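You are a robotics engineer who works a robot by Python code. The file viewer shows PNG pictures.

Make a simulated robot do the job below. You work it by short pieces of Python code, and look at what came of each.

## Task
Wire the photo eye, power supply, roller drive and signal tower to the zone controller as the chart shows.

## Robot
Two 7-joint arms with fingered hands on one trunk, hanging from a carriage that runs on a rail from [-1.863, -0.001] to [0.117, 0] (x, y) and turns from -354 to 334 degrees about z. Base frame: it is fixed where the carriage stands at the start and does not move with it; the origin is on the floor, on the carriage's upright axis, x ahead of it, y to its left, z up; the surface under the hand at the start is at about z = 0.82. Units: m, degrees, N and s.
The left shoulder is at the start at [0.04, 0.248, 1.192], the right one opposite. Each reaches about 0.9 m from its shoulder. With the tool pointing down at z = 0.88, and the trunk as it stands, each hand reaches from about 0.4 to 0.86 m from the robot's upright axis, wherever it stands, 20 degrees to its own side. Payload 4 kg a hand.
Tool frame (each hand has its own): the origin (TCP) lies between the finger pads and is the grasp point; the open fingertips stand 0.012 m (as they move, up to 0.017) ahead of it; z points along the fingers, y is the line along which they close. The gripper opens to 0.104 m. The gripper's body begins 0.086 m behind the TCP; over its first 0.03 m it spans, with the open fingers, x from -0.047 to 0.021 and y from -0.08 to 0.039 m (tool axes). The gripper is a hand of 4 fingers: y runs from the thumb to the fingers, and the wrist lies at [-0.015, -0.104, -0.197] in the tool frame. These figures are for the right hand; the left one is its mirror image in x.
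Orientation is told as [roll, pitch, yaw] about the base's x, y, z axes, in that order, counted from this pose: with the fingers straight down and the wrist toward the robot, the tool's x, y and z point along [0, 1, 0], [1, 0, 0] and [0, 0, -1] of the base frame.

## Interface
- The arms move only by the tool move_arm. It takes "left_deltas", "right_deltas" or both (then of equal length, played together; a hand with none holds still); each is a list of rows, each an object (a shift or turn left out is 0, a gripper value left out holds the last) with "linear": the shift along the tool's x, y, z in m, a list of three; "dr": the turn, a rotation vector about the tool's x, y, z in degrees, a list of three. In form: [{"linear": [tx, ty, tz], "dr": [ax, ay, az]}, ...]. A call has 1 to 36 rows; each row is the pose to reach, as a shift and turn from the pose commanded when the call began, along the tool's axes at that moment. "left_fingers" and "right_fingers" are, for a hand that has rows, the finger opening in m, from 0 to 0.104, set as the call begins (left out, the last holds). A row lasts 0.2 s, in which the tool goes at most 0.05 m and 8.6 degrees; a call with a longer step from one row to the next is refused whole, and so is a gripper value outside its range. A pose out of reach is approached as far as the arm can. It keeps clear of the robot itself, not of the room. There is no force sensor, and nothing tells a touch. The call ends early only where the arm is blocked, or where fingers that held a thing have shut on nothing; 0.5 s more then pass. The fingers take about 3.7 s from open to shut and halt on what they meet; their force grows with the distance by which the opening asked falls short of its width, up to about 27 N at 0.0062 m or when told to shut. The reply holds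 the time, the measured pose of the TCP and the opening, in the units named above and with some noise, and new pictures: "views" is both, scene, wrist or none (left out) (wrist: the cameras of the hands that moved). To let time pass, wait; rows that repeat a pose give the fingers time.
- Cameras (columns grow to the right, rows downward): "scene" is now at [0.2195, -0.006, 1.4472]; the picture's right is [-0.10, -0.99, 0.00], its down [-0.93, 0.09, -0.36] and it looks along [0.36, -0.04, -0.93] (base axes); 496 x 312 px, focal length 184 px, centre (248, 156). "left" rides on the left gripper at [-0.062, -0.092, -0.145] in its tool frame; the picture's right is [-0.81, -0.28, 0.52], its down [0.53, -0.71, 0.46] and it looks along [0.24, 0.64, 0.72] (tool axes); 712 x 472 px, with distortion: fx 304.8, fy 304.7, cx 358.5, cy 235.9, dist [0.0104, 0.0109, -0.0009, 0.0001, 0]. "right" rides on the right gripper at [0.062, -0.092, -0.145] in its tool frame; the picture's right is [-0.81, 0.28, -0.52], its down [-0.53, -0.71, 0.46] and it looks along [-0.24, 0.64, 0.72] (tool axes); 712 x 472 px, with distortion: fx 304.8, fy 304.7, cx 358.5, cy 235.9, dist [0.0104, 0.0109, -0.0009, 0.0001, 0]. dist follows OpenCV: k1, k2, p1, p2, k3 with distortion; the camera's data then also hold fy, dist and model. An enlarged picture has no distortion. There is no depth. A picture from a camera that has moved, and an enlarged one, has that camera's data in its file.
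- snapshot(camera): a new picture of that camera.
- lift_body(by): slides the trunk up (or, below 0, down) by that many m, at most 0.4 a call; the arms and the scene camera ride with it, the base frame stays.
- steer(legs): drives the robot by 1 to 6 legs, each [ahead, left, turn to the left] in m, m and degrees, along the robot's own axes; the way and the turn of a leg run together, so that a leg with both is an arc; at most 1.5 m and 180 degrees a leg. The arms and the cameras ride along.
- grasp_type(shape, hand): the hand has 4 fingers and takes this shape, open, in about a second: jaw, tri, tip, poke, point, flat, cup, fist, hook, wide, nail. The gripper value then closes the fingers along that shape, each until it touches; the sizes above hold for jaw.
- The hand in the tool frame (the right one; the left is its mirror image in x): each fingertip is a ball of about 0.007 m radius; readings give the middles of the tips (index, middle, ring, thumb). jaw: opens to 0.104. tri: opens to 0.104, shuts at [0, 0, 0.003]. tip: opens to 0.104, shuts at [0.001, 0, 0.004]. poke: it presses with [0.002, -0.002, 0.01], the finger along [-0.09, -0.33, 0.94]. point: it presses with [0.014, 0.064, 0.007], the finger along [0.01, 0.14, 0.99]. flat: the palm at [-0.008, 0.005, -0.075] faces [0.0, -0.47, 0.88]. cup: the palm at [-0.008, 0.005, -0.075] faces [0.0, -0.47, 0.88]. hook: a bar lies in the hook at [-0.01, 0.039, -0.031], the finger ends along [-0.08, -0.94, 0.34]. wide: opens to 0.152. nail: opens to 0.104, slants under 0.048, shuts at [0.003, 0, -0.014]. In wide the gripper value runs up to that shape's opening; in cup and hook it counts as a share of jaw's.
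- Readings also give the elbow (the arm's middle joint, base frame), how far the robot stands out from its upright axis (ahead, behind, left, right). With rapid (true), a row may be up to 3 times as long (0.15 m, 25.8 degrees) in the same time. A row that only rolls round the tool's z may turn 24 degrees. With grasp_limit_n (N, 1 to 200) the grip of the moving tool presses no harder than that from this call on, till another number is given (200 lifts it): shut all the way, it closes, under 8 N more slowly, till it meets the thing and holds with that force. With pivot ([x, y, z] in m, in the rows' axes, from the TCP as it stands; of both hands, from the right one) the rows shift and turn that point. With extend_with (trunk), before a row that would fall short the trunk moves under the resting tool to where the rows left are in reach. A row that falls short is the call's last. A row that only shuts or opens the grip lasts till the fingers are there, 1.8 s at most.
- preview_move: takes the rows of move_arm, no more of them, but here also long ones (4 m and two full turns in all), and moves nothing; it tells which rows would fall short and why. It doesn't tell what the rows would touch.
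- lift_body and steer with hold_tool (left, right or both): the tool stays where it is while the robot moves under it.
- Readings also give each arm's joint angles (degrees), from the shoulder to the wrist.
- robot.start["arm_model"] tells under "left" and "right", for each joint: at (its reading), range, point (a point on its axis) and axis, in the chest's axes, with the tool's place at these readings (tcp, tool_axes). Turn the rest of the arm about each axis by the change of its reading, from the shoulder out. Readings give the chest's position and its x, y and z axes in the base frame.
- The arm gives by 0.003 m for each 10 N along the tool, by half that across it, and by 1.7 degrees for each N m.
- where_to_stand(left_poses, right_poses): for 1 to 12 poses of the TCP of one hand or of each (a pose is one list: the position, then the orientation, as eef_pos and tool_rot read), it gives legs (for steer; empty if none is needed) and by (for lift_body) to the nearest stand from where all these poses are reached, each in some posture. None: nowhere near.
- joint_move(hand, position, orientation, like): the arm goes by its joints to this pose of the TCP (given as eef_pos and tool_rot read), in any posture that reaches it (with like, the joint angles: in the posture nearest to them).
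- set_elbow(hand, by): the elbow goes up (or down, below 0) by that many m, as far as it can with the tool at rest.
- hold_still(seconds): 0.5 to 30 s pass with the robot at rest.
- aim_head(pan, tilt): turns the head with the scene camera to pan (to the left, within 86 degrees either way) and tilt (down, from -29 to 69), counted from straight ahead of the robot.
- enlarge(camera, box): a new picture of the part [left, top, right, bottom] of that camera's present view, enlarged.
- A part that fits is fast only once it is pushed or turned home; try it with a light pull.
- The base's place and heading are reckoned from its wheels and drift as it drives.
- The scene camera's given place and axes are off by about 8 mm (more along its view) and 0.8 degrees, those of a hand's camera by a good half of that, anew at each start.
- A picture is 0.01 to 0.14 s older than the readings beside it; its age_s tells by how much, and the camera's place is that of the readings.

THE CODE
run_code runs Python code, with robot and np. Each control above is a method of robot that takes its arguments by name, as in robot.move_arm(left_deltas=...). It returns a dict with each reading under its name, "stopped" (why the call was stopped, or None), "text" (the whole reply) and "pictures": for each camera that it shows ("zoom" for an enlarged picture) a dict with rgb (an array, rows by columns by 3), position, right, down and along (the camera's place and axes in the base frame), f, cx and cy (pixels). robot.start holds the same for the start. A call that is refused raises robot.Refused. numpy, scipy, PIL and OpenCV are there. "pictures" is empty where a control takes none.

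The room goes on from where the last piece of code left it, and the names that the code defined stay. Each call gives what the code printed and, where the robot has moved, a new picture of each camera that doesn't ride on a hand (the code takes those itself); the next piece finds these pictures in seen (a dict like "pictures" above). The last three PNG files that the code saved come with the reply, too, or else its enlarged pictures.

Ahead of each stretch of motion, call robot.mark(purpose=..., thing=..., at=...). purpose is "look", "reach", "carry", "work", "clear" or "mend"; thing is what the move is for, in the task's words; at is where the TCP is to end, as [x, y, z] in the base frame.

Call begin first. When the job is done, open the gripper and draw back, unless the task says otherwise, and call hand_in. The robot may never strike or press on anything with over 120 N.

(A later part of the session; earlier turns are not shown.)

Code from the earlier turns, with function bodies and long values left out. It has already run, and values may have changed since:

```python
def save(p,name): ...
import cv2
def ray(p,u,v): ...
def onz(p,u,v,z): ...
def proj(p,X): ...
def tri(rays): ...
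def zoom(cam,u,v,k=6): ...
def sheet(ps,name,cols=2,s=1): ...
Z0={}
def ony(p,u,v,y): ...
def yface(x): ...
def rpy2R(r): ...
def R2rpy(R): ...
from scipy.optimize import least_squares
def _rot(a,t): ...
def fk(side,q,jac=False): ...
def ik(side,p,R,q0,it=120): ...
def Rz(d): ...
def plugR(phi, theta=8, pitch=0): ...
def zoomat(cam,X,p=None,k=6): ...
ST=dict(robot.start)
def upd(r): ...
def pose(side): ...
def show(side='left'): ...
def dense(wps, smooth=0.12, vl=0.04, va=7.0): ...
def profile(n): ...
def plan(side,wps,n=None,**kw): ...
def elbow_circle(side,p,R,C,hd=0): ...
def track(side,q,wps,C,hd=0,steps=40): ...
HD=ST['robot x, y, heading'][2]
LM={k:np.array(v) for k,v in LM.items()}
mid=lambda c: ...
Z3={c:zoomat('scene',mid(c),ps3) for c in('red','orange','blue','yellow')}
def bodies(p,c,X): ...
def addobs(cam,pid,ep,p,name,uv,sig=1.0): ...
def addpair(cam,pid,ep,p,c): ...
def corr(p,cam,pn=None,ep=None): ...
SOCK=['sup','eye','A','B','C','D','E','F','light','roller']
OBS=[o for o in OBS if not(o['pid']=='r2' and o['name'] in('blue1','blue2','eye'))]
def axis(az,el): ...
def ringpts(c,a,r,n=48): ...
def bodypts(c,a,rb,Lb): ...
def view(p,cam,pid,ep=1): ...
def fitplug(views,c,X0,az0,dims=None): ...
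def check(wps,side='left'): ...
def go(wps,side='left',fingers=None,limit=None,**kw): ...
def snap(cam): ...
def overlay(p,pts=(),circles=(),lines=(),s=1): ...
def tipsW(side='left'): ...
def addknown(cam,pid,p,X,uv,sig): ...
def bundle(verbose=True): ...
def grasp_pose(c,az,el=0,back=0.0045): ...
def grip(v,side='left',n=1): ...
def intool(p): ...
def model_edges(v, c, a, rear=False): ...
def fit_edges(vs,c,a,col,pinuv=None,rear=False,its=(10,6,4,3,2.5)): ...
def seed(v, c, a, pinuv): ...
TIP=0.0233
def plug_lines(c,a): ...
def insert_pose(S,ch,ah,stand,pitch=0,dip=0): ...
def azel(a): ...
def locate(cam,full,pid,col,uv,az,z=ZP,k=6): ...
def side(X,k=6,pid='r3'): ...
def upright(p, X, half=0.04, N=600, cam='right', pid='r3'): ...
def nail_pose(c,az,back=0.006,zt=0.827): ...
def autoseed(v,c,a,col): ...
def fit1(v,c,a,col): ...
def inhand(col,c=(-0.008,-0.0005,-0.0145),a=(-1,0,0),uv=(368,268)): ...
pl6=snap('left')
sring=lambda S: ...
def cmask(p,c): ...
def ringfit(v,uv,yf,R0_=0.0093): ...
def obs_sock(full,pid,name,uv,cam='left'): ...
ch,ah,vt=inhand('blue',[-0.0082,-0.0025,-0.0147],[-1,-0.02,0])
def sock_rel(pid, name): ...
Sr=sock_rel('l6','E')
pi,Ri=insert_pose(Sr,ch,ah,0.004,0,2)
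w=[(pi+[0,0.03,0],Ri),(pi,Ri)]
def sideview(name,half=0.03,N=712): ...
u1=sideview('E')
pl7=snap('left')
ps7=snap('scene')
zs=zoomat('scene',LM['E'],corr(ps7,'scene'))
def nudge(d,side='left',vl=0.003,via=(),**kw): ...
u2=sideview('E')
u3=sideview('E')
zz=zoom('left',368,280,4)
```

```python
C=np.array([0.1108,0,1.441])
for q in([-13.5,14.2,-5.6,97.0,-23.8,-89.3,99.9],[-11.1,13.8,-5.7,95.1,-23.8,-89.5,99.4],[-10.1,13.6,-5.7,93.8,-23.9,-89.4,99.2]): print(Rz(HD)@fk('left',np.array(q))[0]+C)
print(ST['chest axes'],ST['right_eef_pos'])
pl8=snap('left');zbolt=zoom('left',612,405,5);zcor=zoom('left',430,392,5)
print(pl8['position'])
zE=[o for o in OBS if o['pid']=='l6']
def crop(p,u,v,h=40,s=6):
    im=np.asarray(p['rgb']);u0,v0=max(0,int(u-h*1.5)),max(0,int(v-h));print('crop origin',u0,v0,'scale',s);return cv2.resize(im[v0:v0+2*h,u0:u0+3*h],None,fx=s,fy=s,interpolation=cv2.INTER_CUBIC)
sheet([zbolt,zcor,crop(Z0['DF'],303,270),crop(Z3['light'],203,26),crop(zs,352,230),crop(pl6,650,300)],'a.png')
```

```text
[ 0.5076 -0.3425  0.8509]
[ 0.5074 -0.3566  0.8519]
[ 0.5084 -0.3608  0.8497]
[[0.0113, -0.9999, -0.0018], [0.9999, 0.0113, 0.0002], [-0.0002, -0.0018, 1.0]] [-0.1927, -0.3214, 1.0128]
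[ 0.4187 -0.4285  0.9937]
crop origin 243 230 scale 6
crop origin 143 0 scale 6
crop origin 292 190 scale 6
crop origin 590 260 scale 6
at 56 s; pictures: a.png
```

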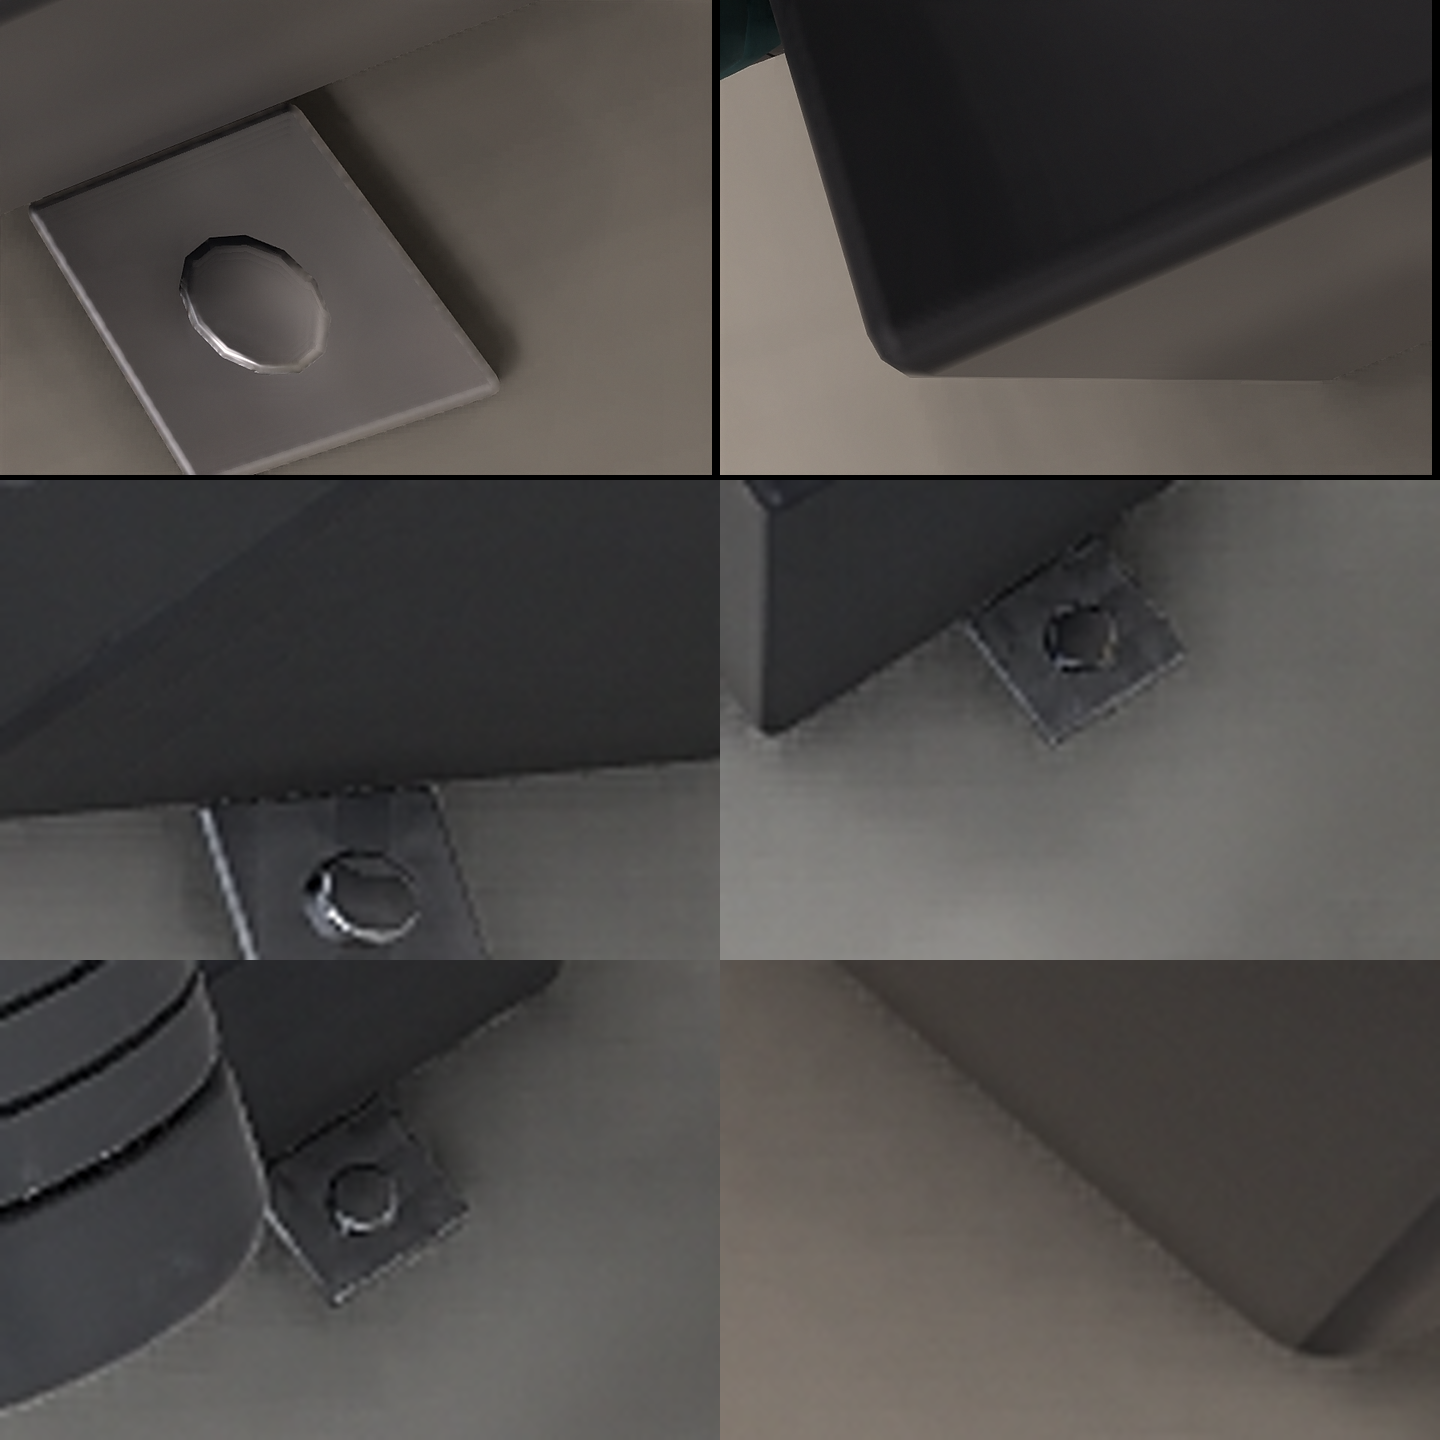

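```python
v6=view(pl6,'left','l6')
print('end from l6',onz(v6,703,322.5,0.8225),ony(v6,710,300.8,-0.3805))
print('bolt',onz(view(Z0['DF'],'scene','s0',0),304.7,299.2,0.826),onz(view(Z3['light'],'scene','s3'),203.2,26.2,0.826),'end',onz(view(Z0['DF'],'scene','s0',0),243+100/6,230+(811-480)/6,0.8225))
v8=corr(zbolt,'left');print('l8 bolt',onz(v8,255,302,0.826),'end',onz(v8,20,209,0.8225),onz(v8,530,5,0.8225))
p0,Rr=pose('left');vt=intool(zbolt);o,d=ray(vt,255,302);o=p0+Rr@o;d=Rr@d;print('bolt by tool',o+d*(0.826-o[2])/d[2])
tw=tipsW();print('pinch mid',(tw[0]+tw[3])/2,'old tip model',p0+Rr@(ch+ah*TIP),'E',LM['E'])
zz=zoom('left',352,285,6)
sheet([overlay(intool(zz),lines=plug_lines(ch+[0.006,0,0],ah),s=2)],'a.png',1)
```

```text
end from l6 [ 0.4306 -0.3854  0.8225] [ 0.4317 -0.3805  0.8587]
bolt [ 0.4192 -0.4251  0.826 ] [ 0.419  -0.4253  0.826 ] end [ 0.4315 -0.4035  0.8225]
l8 bolt [ 0.4187 -0.4256  0.826 ] end [ 0.4306 -0.4131  0.8225] [ 0.4306 -0.4568  0.8225]
bolt by tool [ 0.4167 -0.4231  0.826 ]
pinch mid [ 0.5076 -0.36    0.8649] old tip model [ 0.5054 -0.3898  0.8636] E [ 0.5066 -0.3801  0.8654]
at 56 s; pictures: a.png
```

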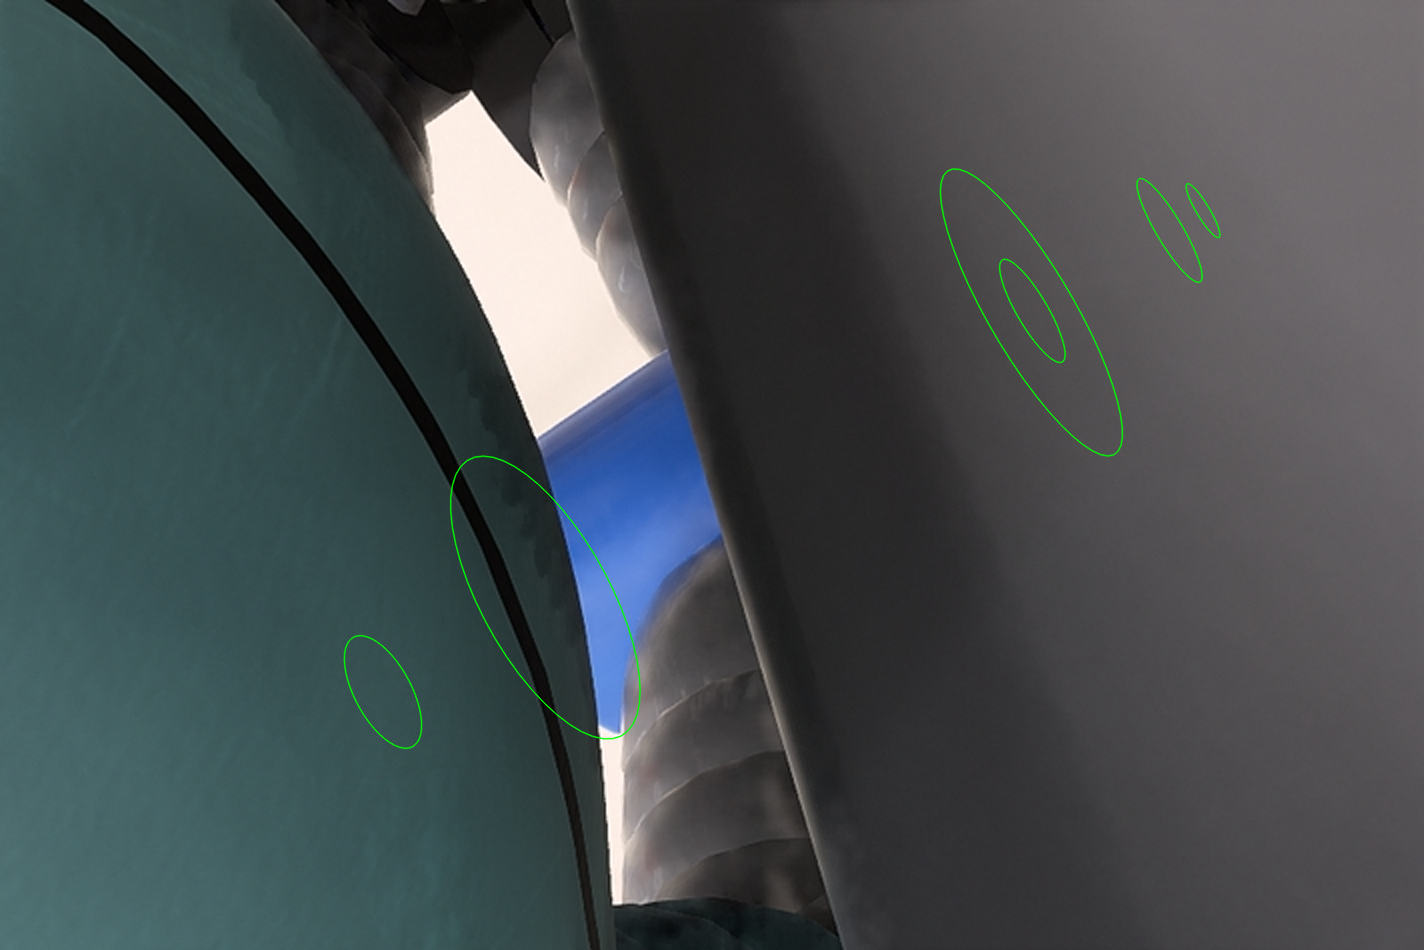

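```python
r=nudge([-0.002,0,0.0012],vl=0.001);print(ST['left_fingertips'])
u4=sideview('E');zz=zoom('left',352,285,6)
sheet([u3,u4,overlay(intool(zz),lines=plug_lines(ch+[0.006,0,0],ah))],'a.png')
```

```text
t 57.0 left [0.507, -0.3593, 0.8496] [1.7, 0.1, 1.3] gap 0.0087 q [-10.1, 13.5, -5.8, 94.0, -24.0, -89.6, 99.2] elbow [0.4329, -0.0101, 1.1274] chest [0.1107, 0.0017, 1.4414]
[[-0.0027, 0.0112, -0.0143], [0.0092, -0.0014, -0.0585], [0.0252, -0.0043, -0.0664], [-0.0009, -0.013, -0.0147]]
at 57 s; pictures: scene, a.png
```

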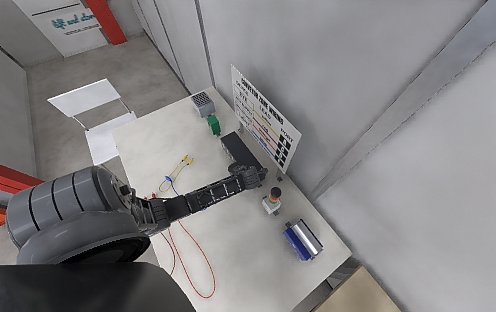

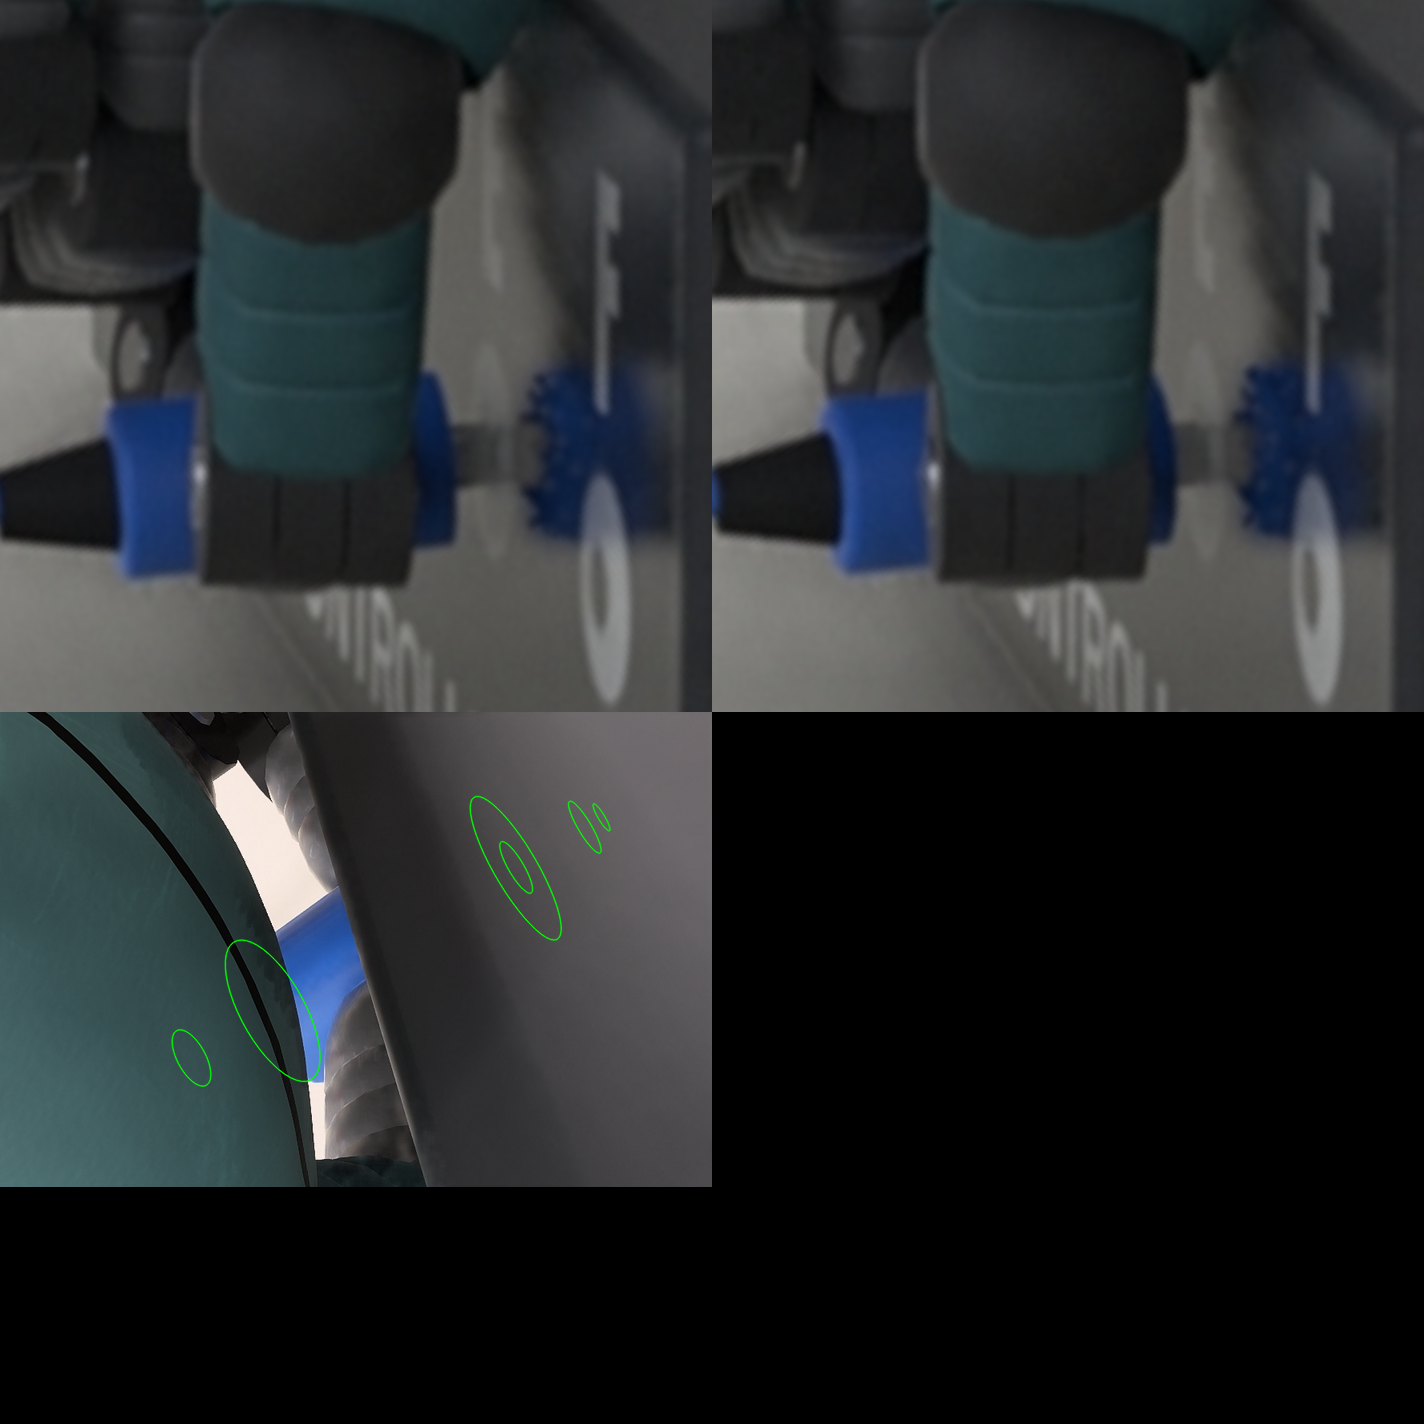

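```python
r=nudge([0.0008,0.0095,0],vl=0.003);print(ST['left_fingertips'],Rz(HD)@fk('left',np.array(ST['left_joint angles']))[0]+C)
u5=sideview('E');zz=zoom('left',352,285,6)
sheet([u4,u5,overlay(intool(zz),lines=plug_lines(ch+[0.006,0,0],ah))],'a.png')
```

```text
t 58.3 left [0.5075, -0.3575, 0.8516] [1.5, 0.2, 1.2] gap 0.0086 q [-11.0, 13.5, -5.6, 95.0, -24.1, -89.4, 99.2] elbow [0.4342, -0.0029, 1.1252] chest [0.1105, -0.0, 1.4412]
[[-0.003, 0.01, -0.0138], [0.0092, -0.0014, -0.0585], [0.0252, -0.0043, -0.0664], [-0.0029, -0.0134, -0.0152]] [ 0.5065 -0.3575  0.8519]
at 58 s; pictures: scene, a.png
```

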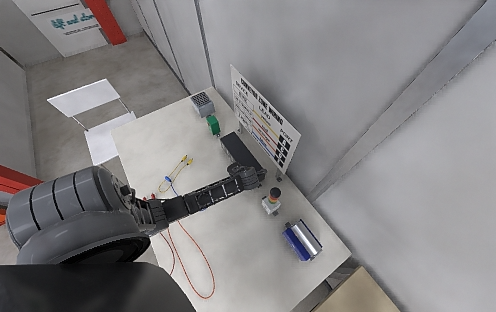

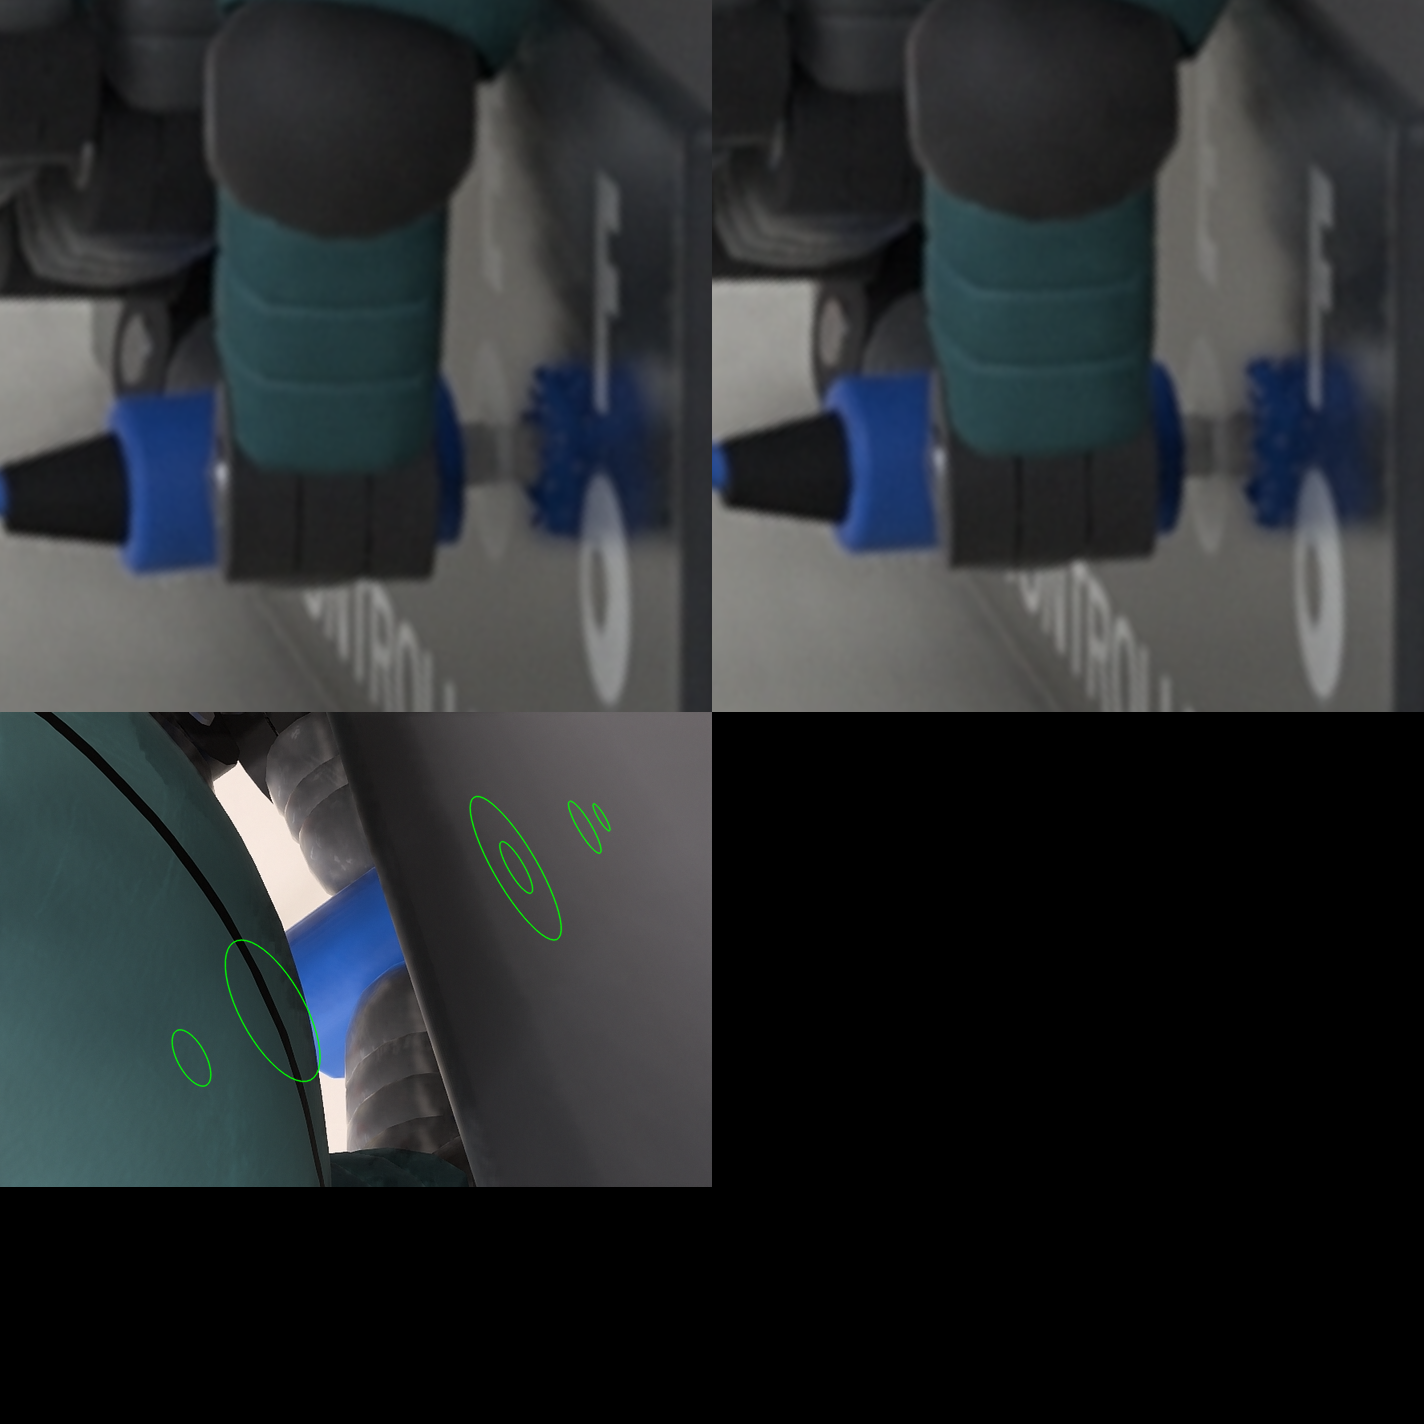

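```python
r=grip(0.019)
r=nudge([0,0.008,-0.0015],vl=0.004)
u6=sideview('E')
r=upd(robot.move_arm(left_deltas=[dict(linear=[0,0,0])],left_fingers=0.0,grasp_limit_n=25));show();print(ST['left_fingertips'])
u7=sideview('E');zz=zoom('left',352,285,6)
sheet([u6,u7,overlay(intool(zz),lines=plug_lines(ch+[-0.003,0,0],ah))],'a.png')
```

```text
t 59.7 left [0.5074, -0.3571, 0.8521] [1.5, 0.1, 1.0] gap 0.0191 q [-11.1, 14.3, -6.2, 95.1, -23.5, -89.8, 99.8] elbow [0.436, -0.0049, 1.1246] chest [0.1104, -0.0001, 1.4414]
[[-0.0029, 0.0183, -0.014], [0.0095, -0.0041, -0.0477], [0.0245, -0.0071, -0.0568], [-0.0019, -0.0173, -0.0148]]
t 60.9 left [0.5074, -0.3473, 0.852] [1.5, 0.2, 1.0] gap 0.019 q [-12.5, 14.3, -6.0, 96.1, -23.6, -89.4, 100.1] elbow [0.4347, 0.0029, 1.1242] chest [0.1103, -0.0, 1.4414]
t 62.0 left [0.5075, -0.3474, 0.8521] [1.5, 0.2, 1.1] gap 0.0097 q [-12.5, 14.3, -6.0, 96.1, -23.6, -89.4, 100.1] elbow [0.4347, 0.0029, 1.1242] chest [0.1103, -0.0, 1.4414]
[[-0.0026, 0.0108, -0.014], [0.0078, -0.0032, -0.0532], [0.0243, -0.0074, -0.0604], [-0.0022, -0.0116, -0.0155]]
at 62 s; pictures: scene, a.png
```

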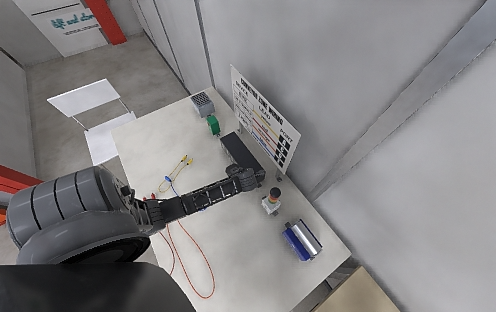

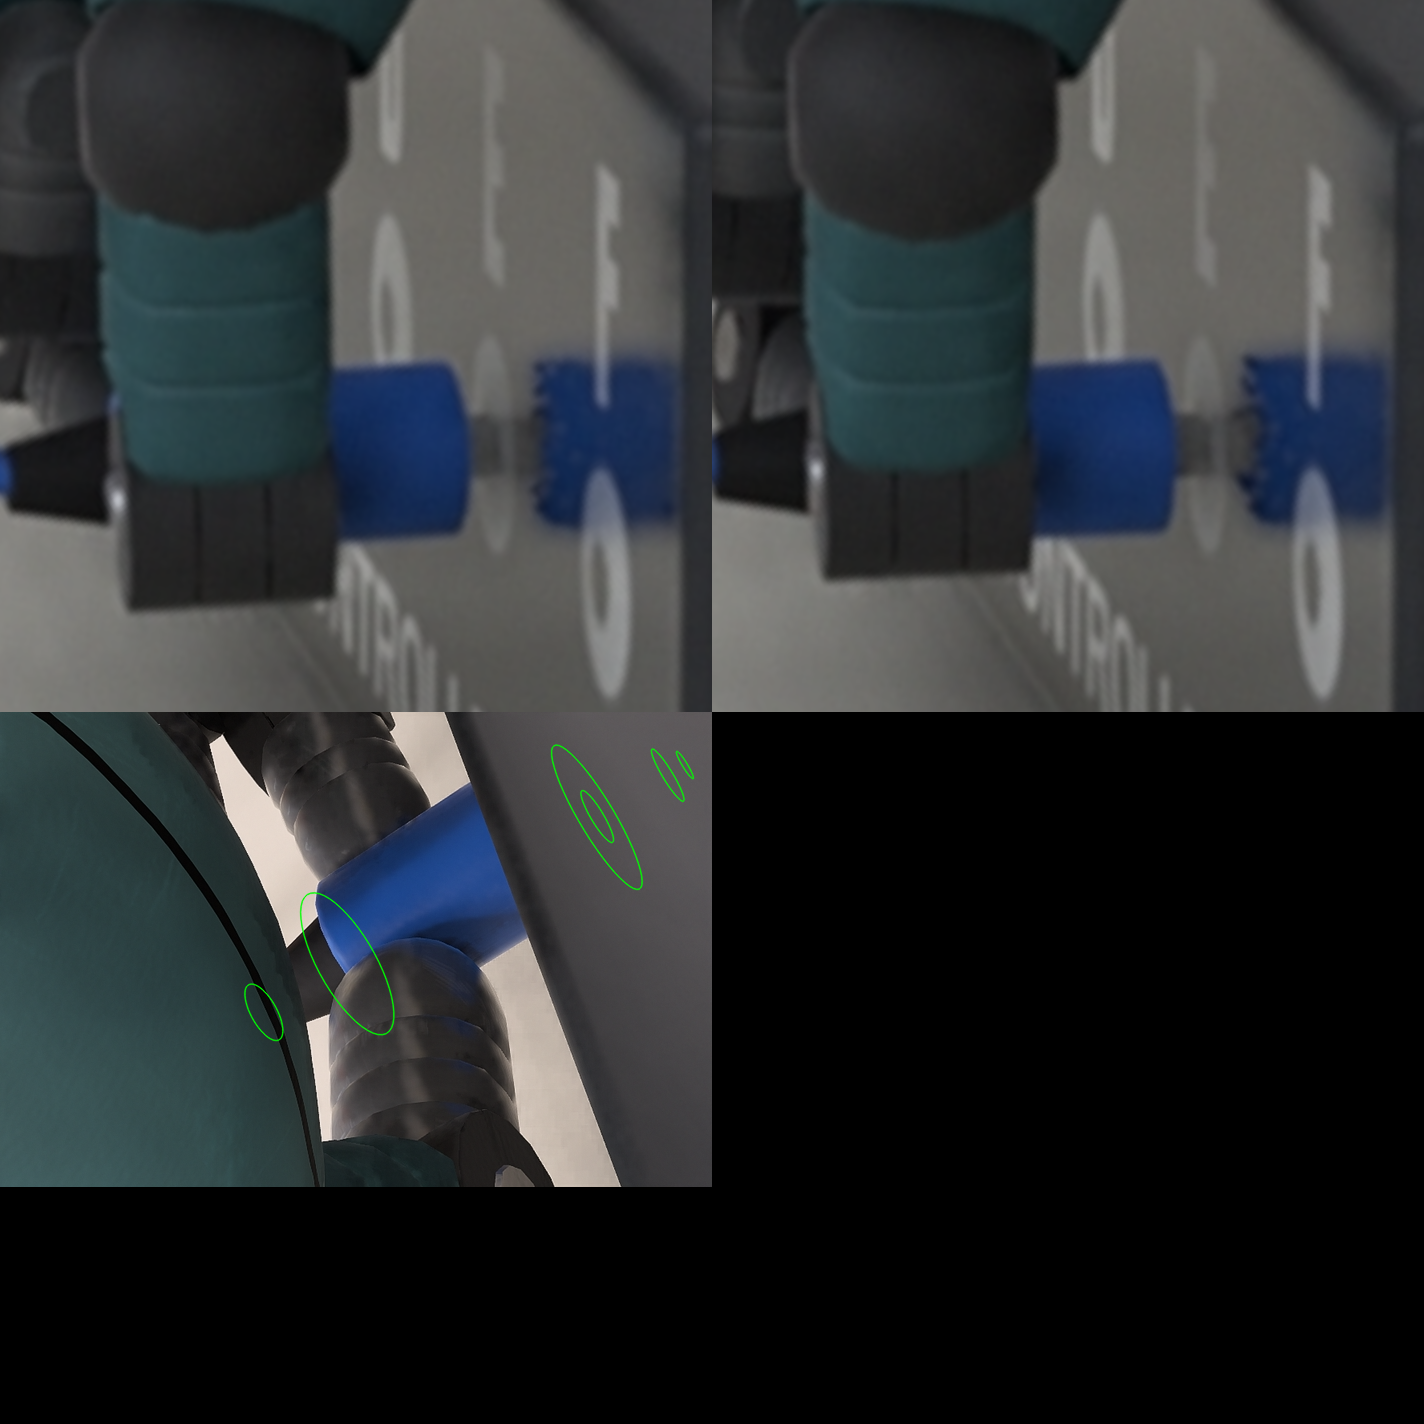

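```python
def fkp(): return Rz(HD)@fk('left',np.array(ST['left_joint angles']))[0]+[0.1108,0,ST['chest position'][2]]
print(fkp())
r=nudge([0.001,-0.012,0],vl=0.004);print(ST['left_fingertips'],fkp())
u8=sideview('E');zz=zoom('left',352,285,6)
sheet([u7,u8,overlay(intool(zz),lines=plug_lines(ch+[-0.003,0,0],ah))],'a.png')
```

```text
[ 0.5069 -0.348   0.8507]
t 63.3 left [0.5082, -0.3525, 0.8491] [1.8, 0.0, 1.4] gap 0.0093 q [-11.1, 14.1, -6.0, 94.6, -23.6, -89.4, 99.9] elbow [0.4354, -0.0072, 1.1278] chest [0.1115, 0.0013, 1.4419]
[[-0.0027, 0.0119, -0.0141], [0.009, -0.0032, -0.0579], [0.0248, -0.0048, -0.0654], [-0.0001, -0.0112, -0.016]] [ 0.5082 -0.3549  0.8498]
at 63 s; pictures: scene, a.png
```

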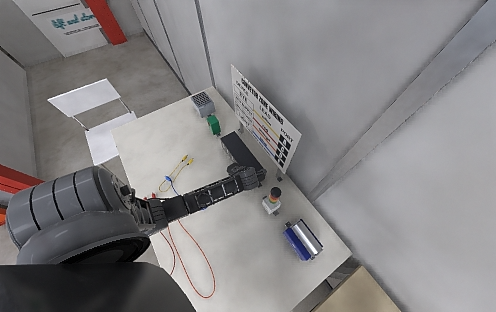

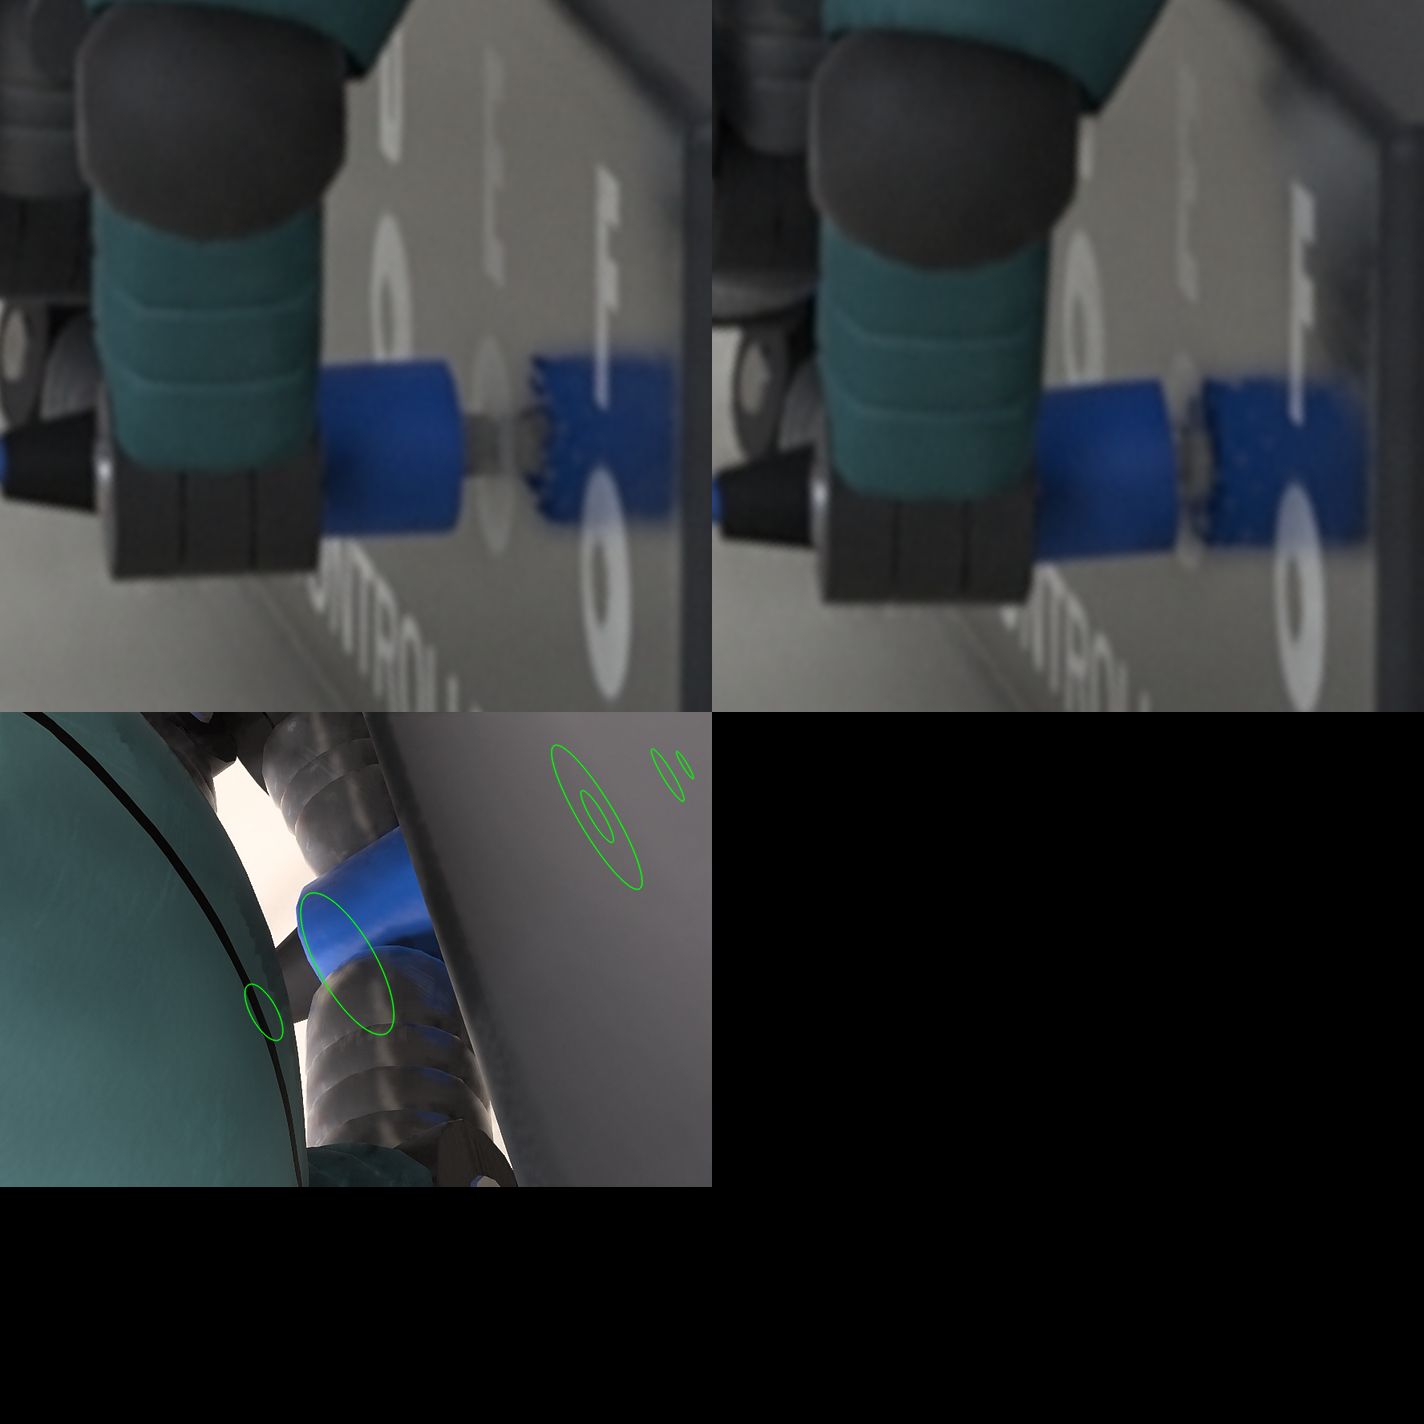

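```python
r=nudge([0,-0.004,0.003],vl=0.002);print(ST['left_fingertips'],fkp())
u9=sideview('E');zz=zoom('left',352,285,6)
sheet([u8,u9,overlay(intool(zz),lines=plug_lines(ch+[-0.003,0,0],ah))],'a.png')
```

```text
t 64.4 left [0.5074, -0.3557, 0.8508] [1.9, 0.1, 1.4] gap 0.0093 q [-10.6, 14.0, -5.9, 94.4, -23.6, -89.8, 99.6] elbow [0.4362, -0.0106, 1.1245] chest [0.1109, 0.0023, 1.4412]
[[-0.0028, 0.0115, -0.013], [0.009, -0.0032, -0.0579], [0.0247, -0.0043, -0.0658], [-0.0007, -0.0115, -0.0173]] [ 0.5087 -0.3573  0.8508]
at 64 s; pictures: scene, a.png
```

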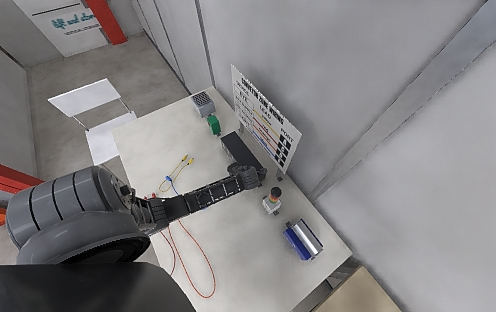

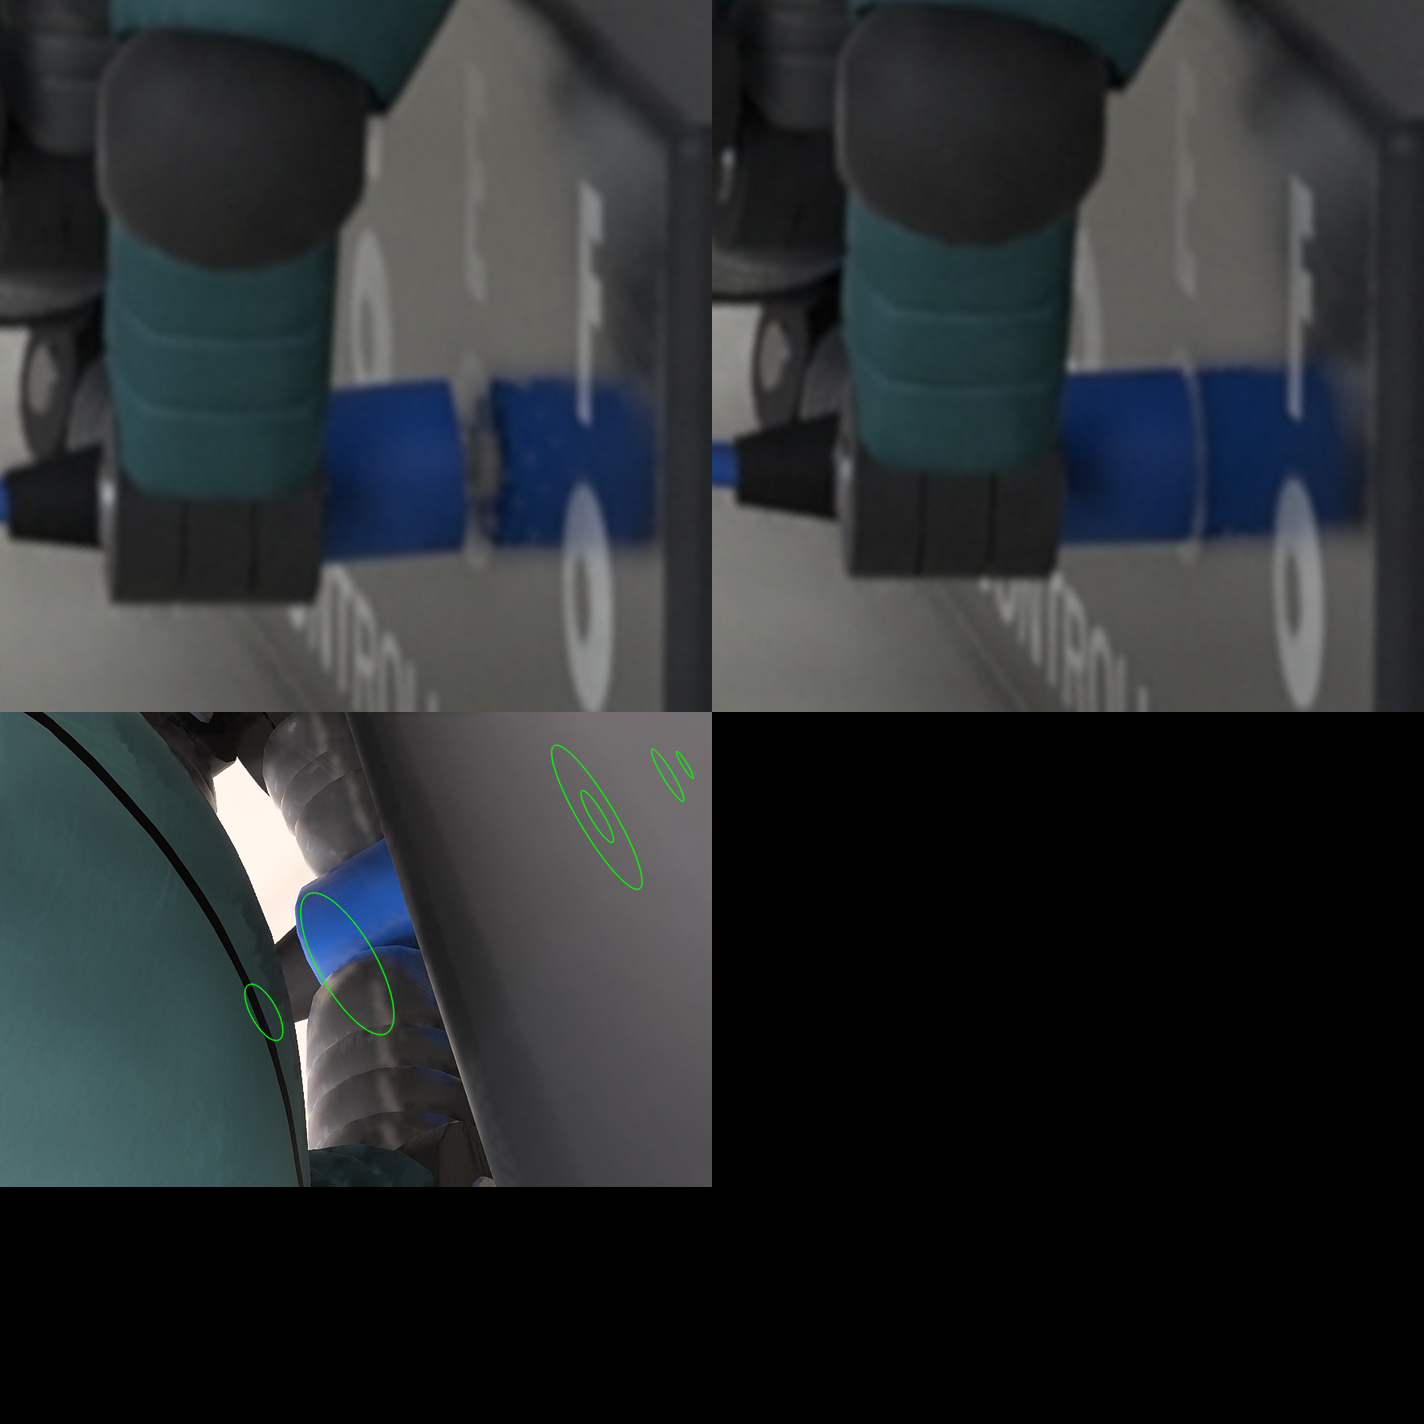

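```python
r=nudge([0,-0.0025,0],vl=0.002);print(ST['left_fingertips'],fkp())
u10=sideview('E')
sheet([u9,u10],'a.png')
```

```text
t 65.3 left [0.5086, -0.3554, 0.8511] [1.9, 0.2, 1.4] gap 0.0086 q [-10.3, 13.9, -5.9, 94.3, -23.6, -89.9, 99.5] elbow [0.4325, -0.0086, 1.1248] chest [0.1107, 0.0025, 1.4411]
[[-0.0028, 0.0115, -0.013], [0.009, -0.0032, -0.0579], [0.0247, -0.0043, -0.0658], [0.0011, -0.0111, -0.0167]] [ 0.5081 -0.3594  0.8516]
at 65 s; pictures: scene, a.png
```

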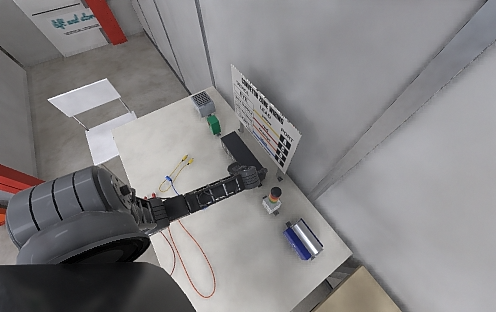

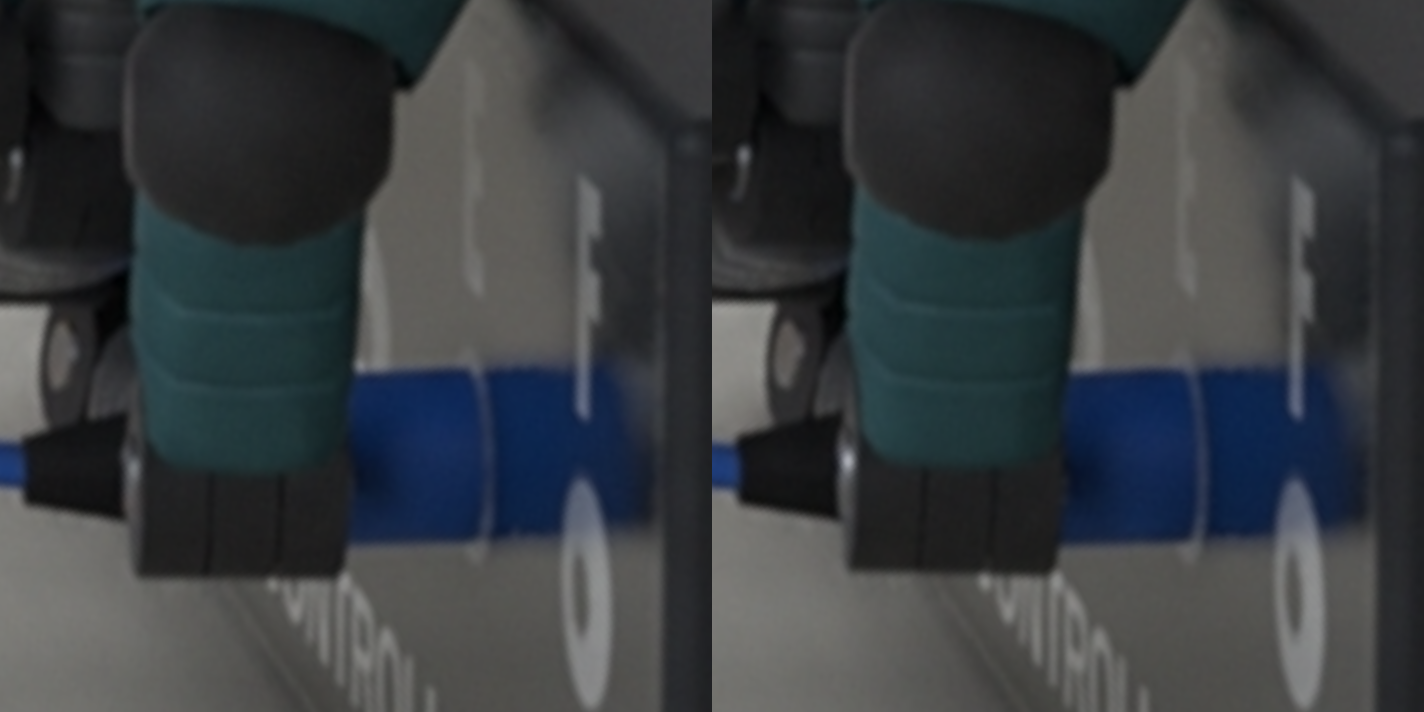

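```python
r=nudge([0,0.0165,-0.0028],vl=0.005);print(ST['left_fingertips'],fkp())
u11=sideview('E')
sheet([u10,u11],'a.png')
```

```text
t 66.6 left [0.5074, -0.3534, 0.8528] [1.3, 0.3, 1.1] gap 0.0085 q [-11.9, 14.0, -5.7, 95.7, -23.7, -89.2, 99.7] elbow [0.4341, -0.0029, 1.1278] chest [0.1103, -0.0007, 1.4423]
[[-0.0028, 0.0115, -0.013], [0.009, -0.0032, -0.0579], [0.0247, -0.0043, -0.0658], [-0.0017, -0.0112, -0.016]] [ 0.5074 -0.3527  0.8525]
at 67 s; pictures: scene, a.png
```

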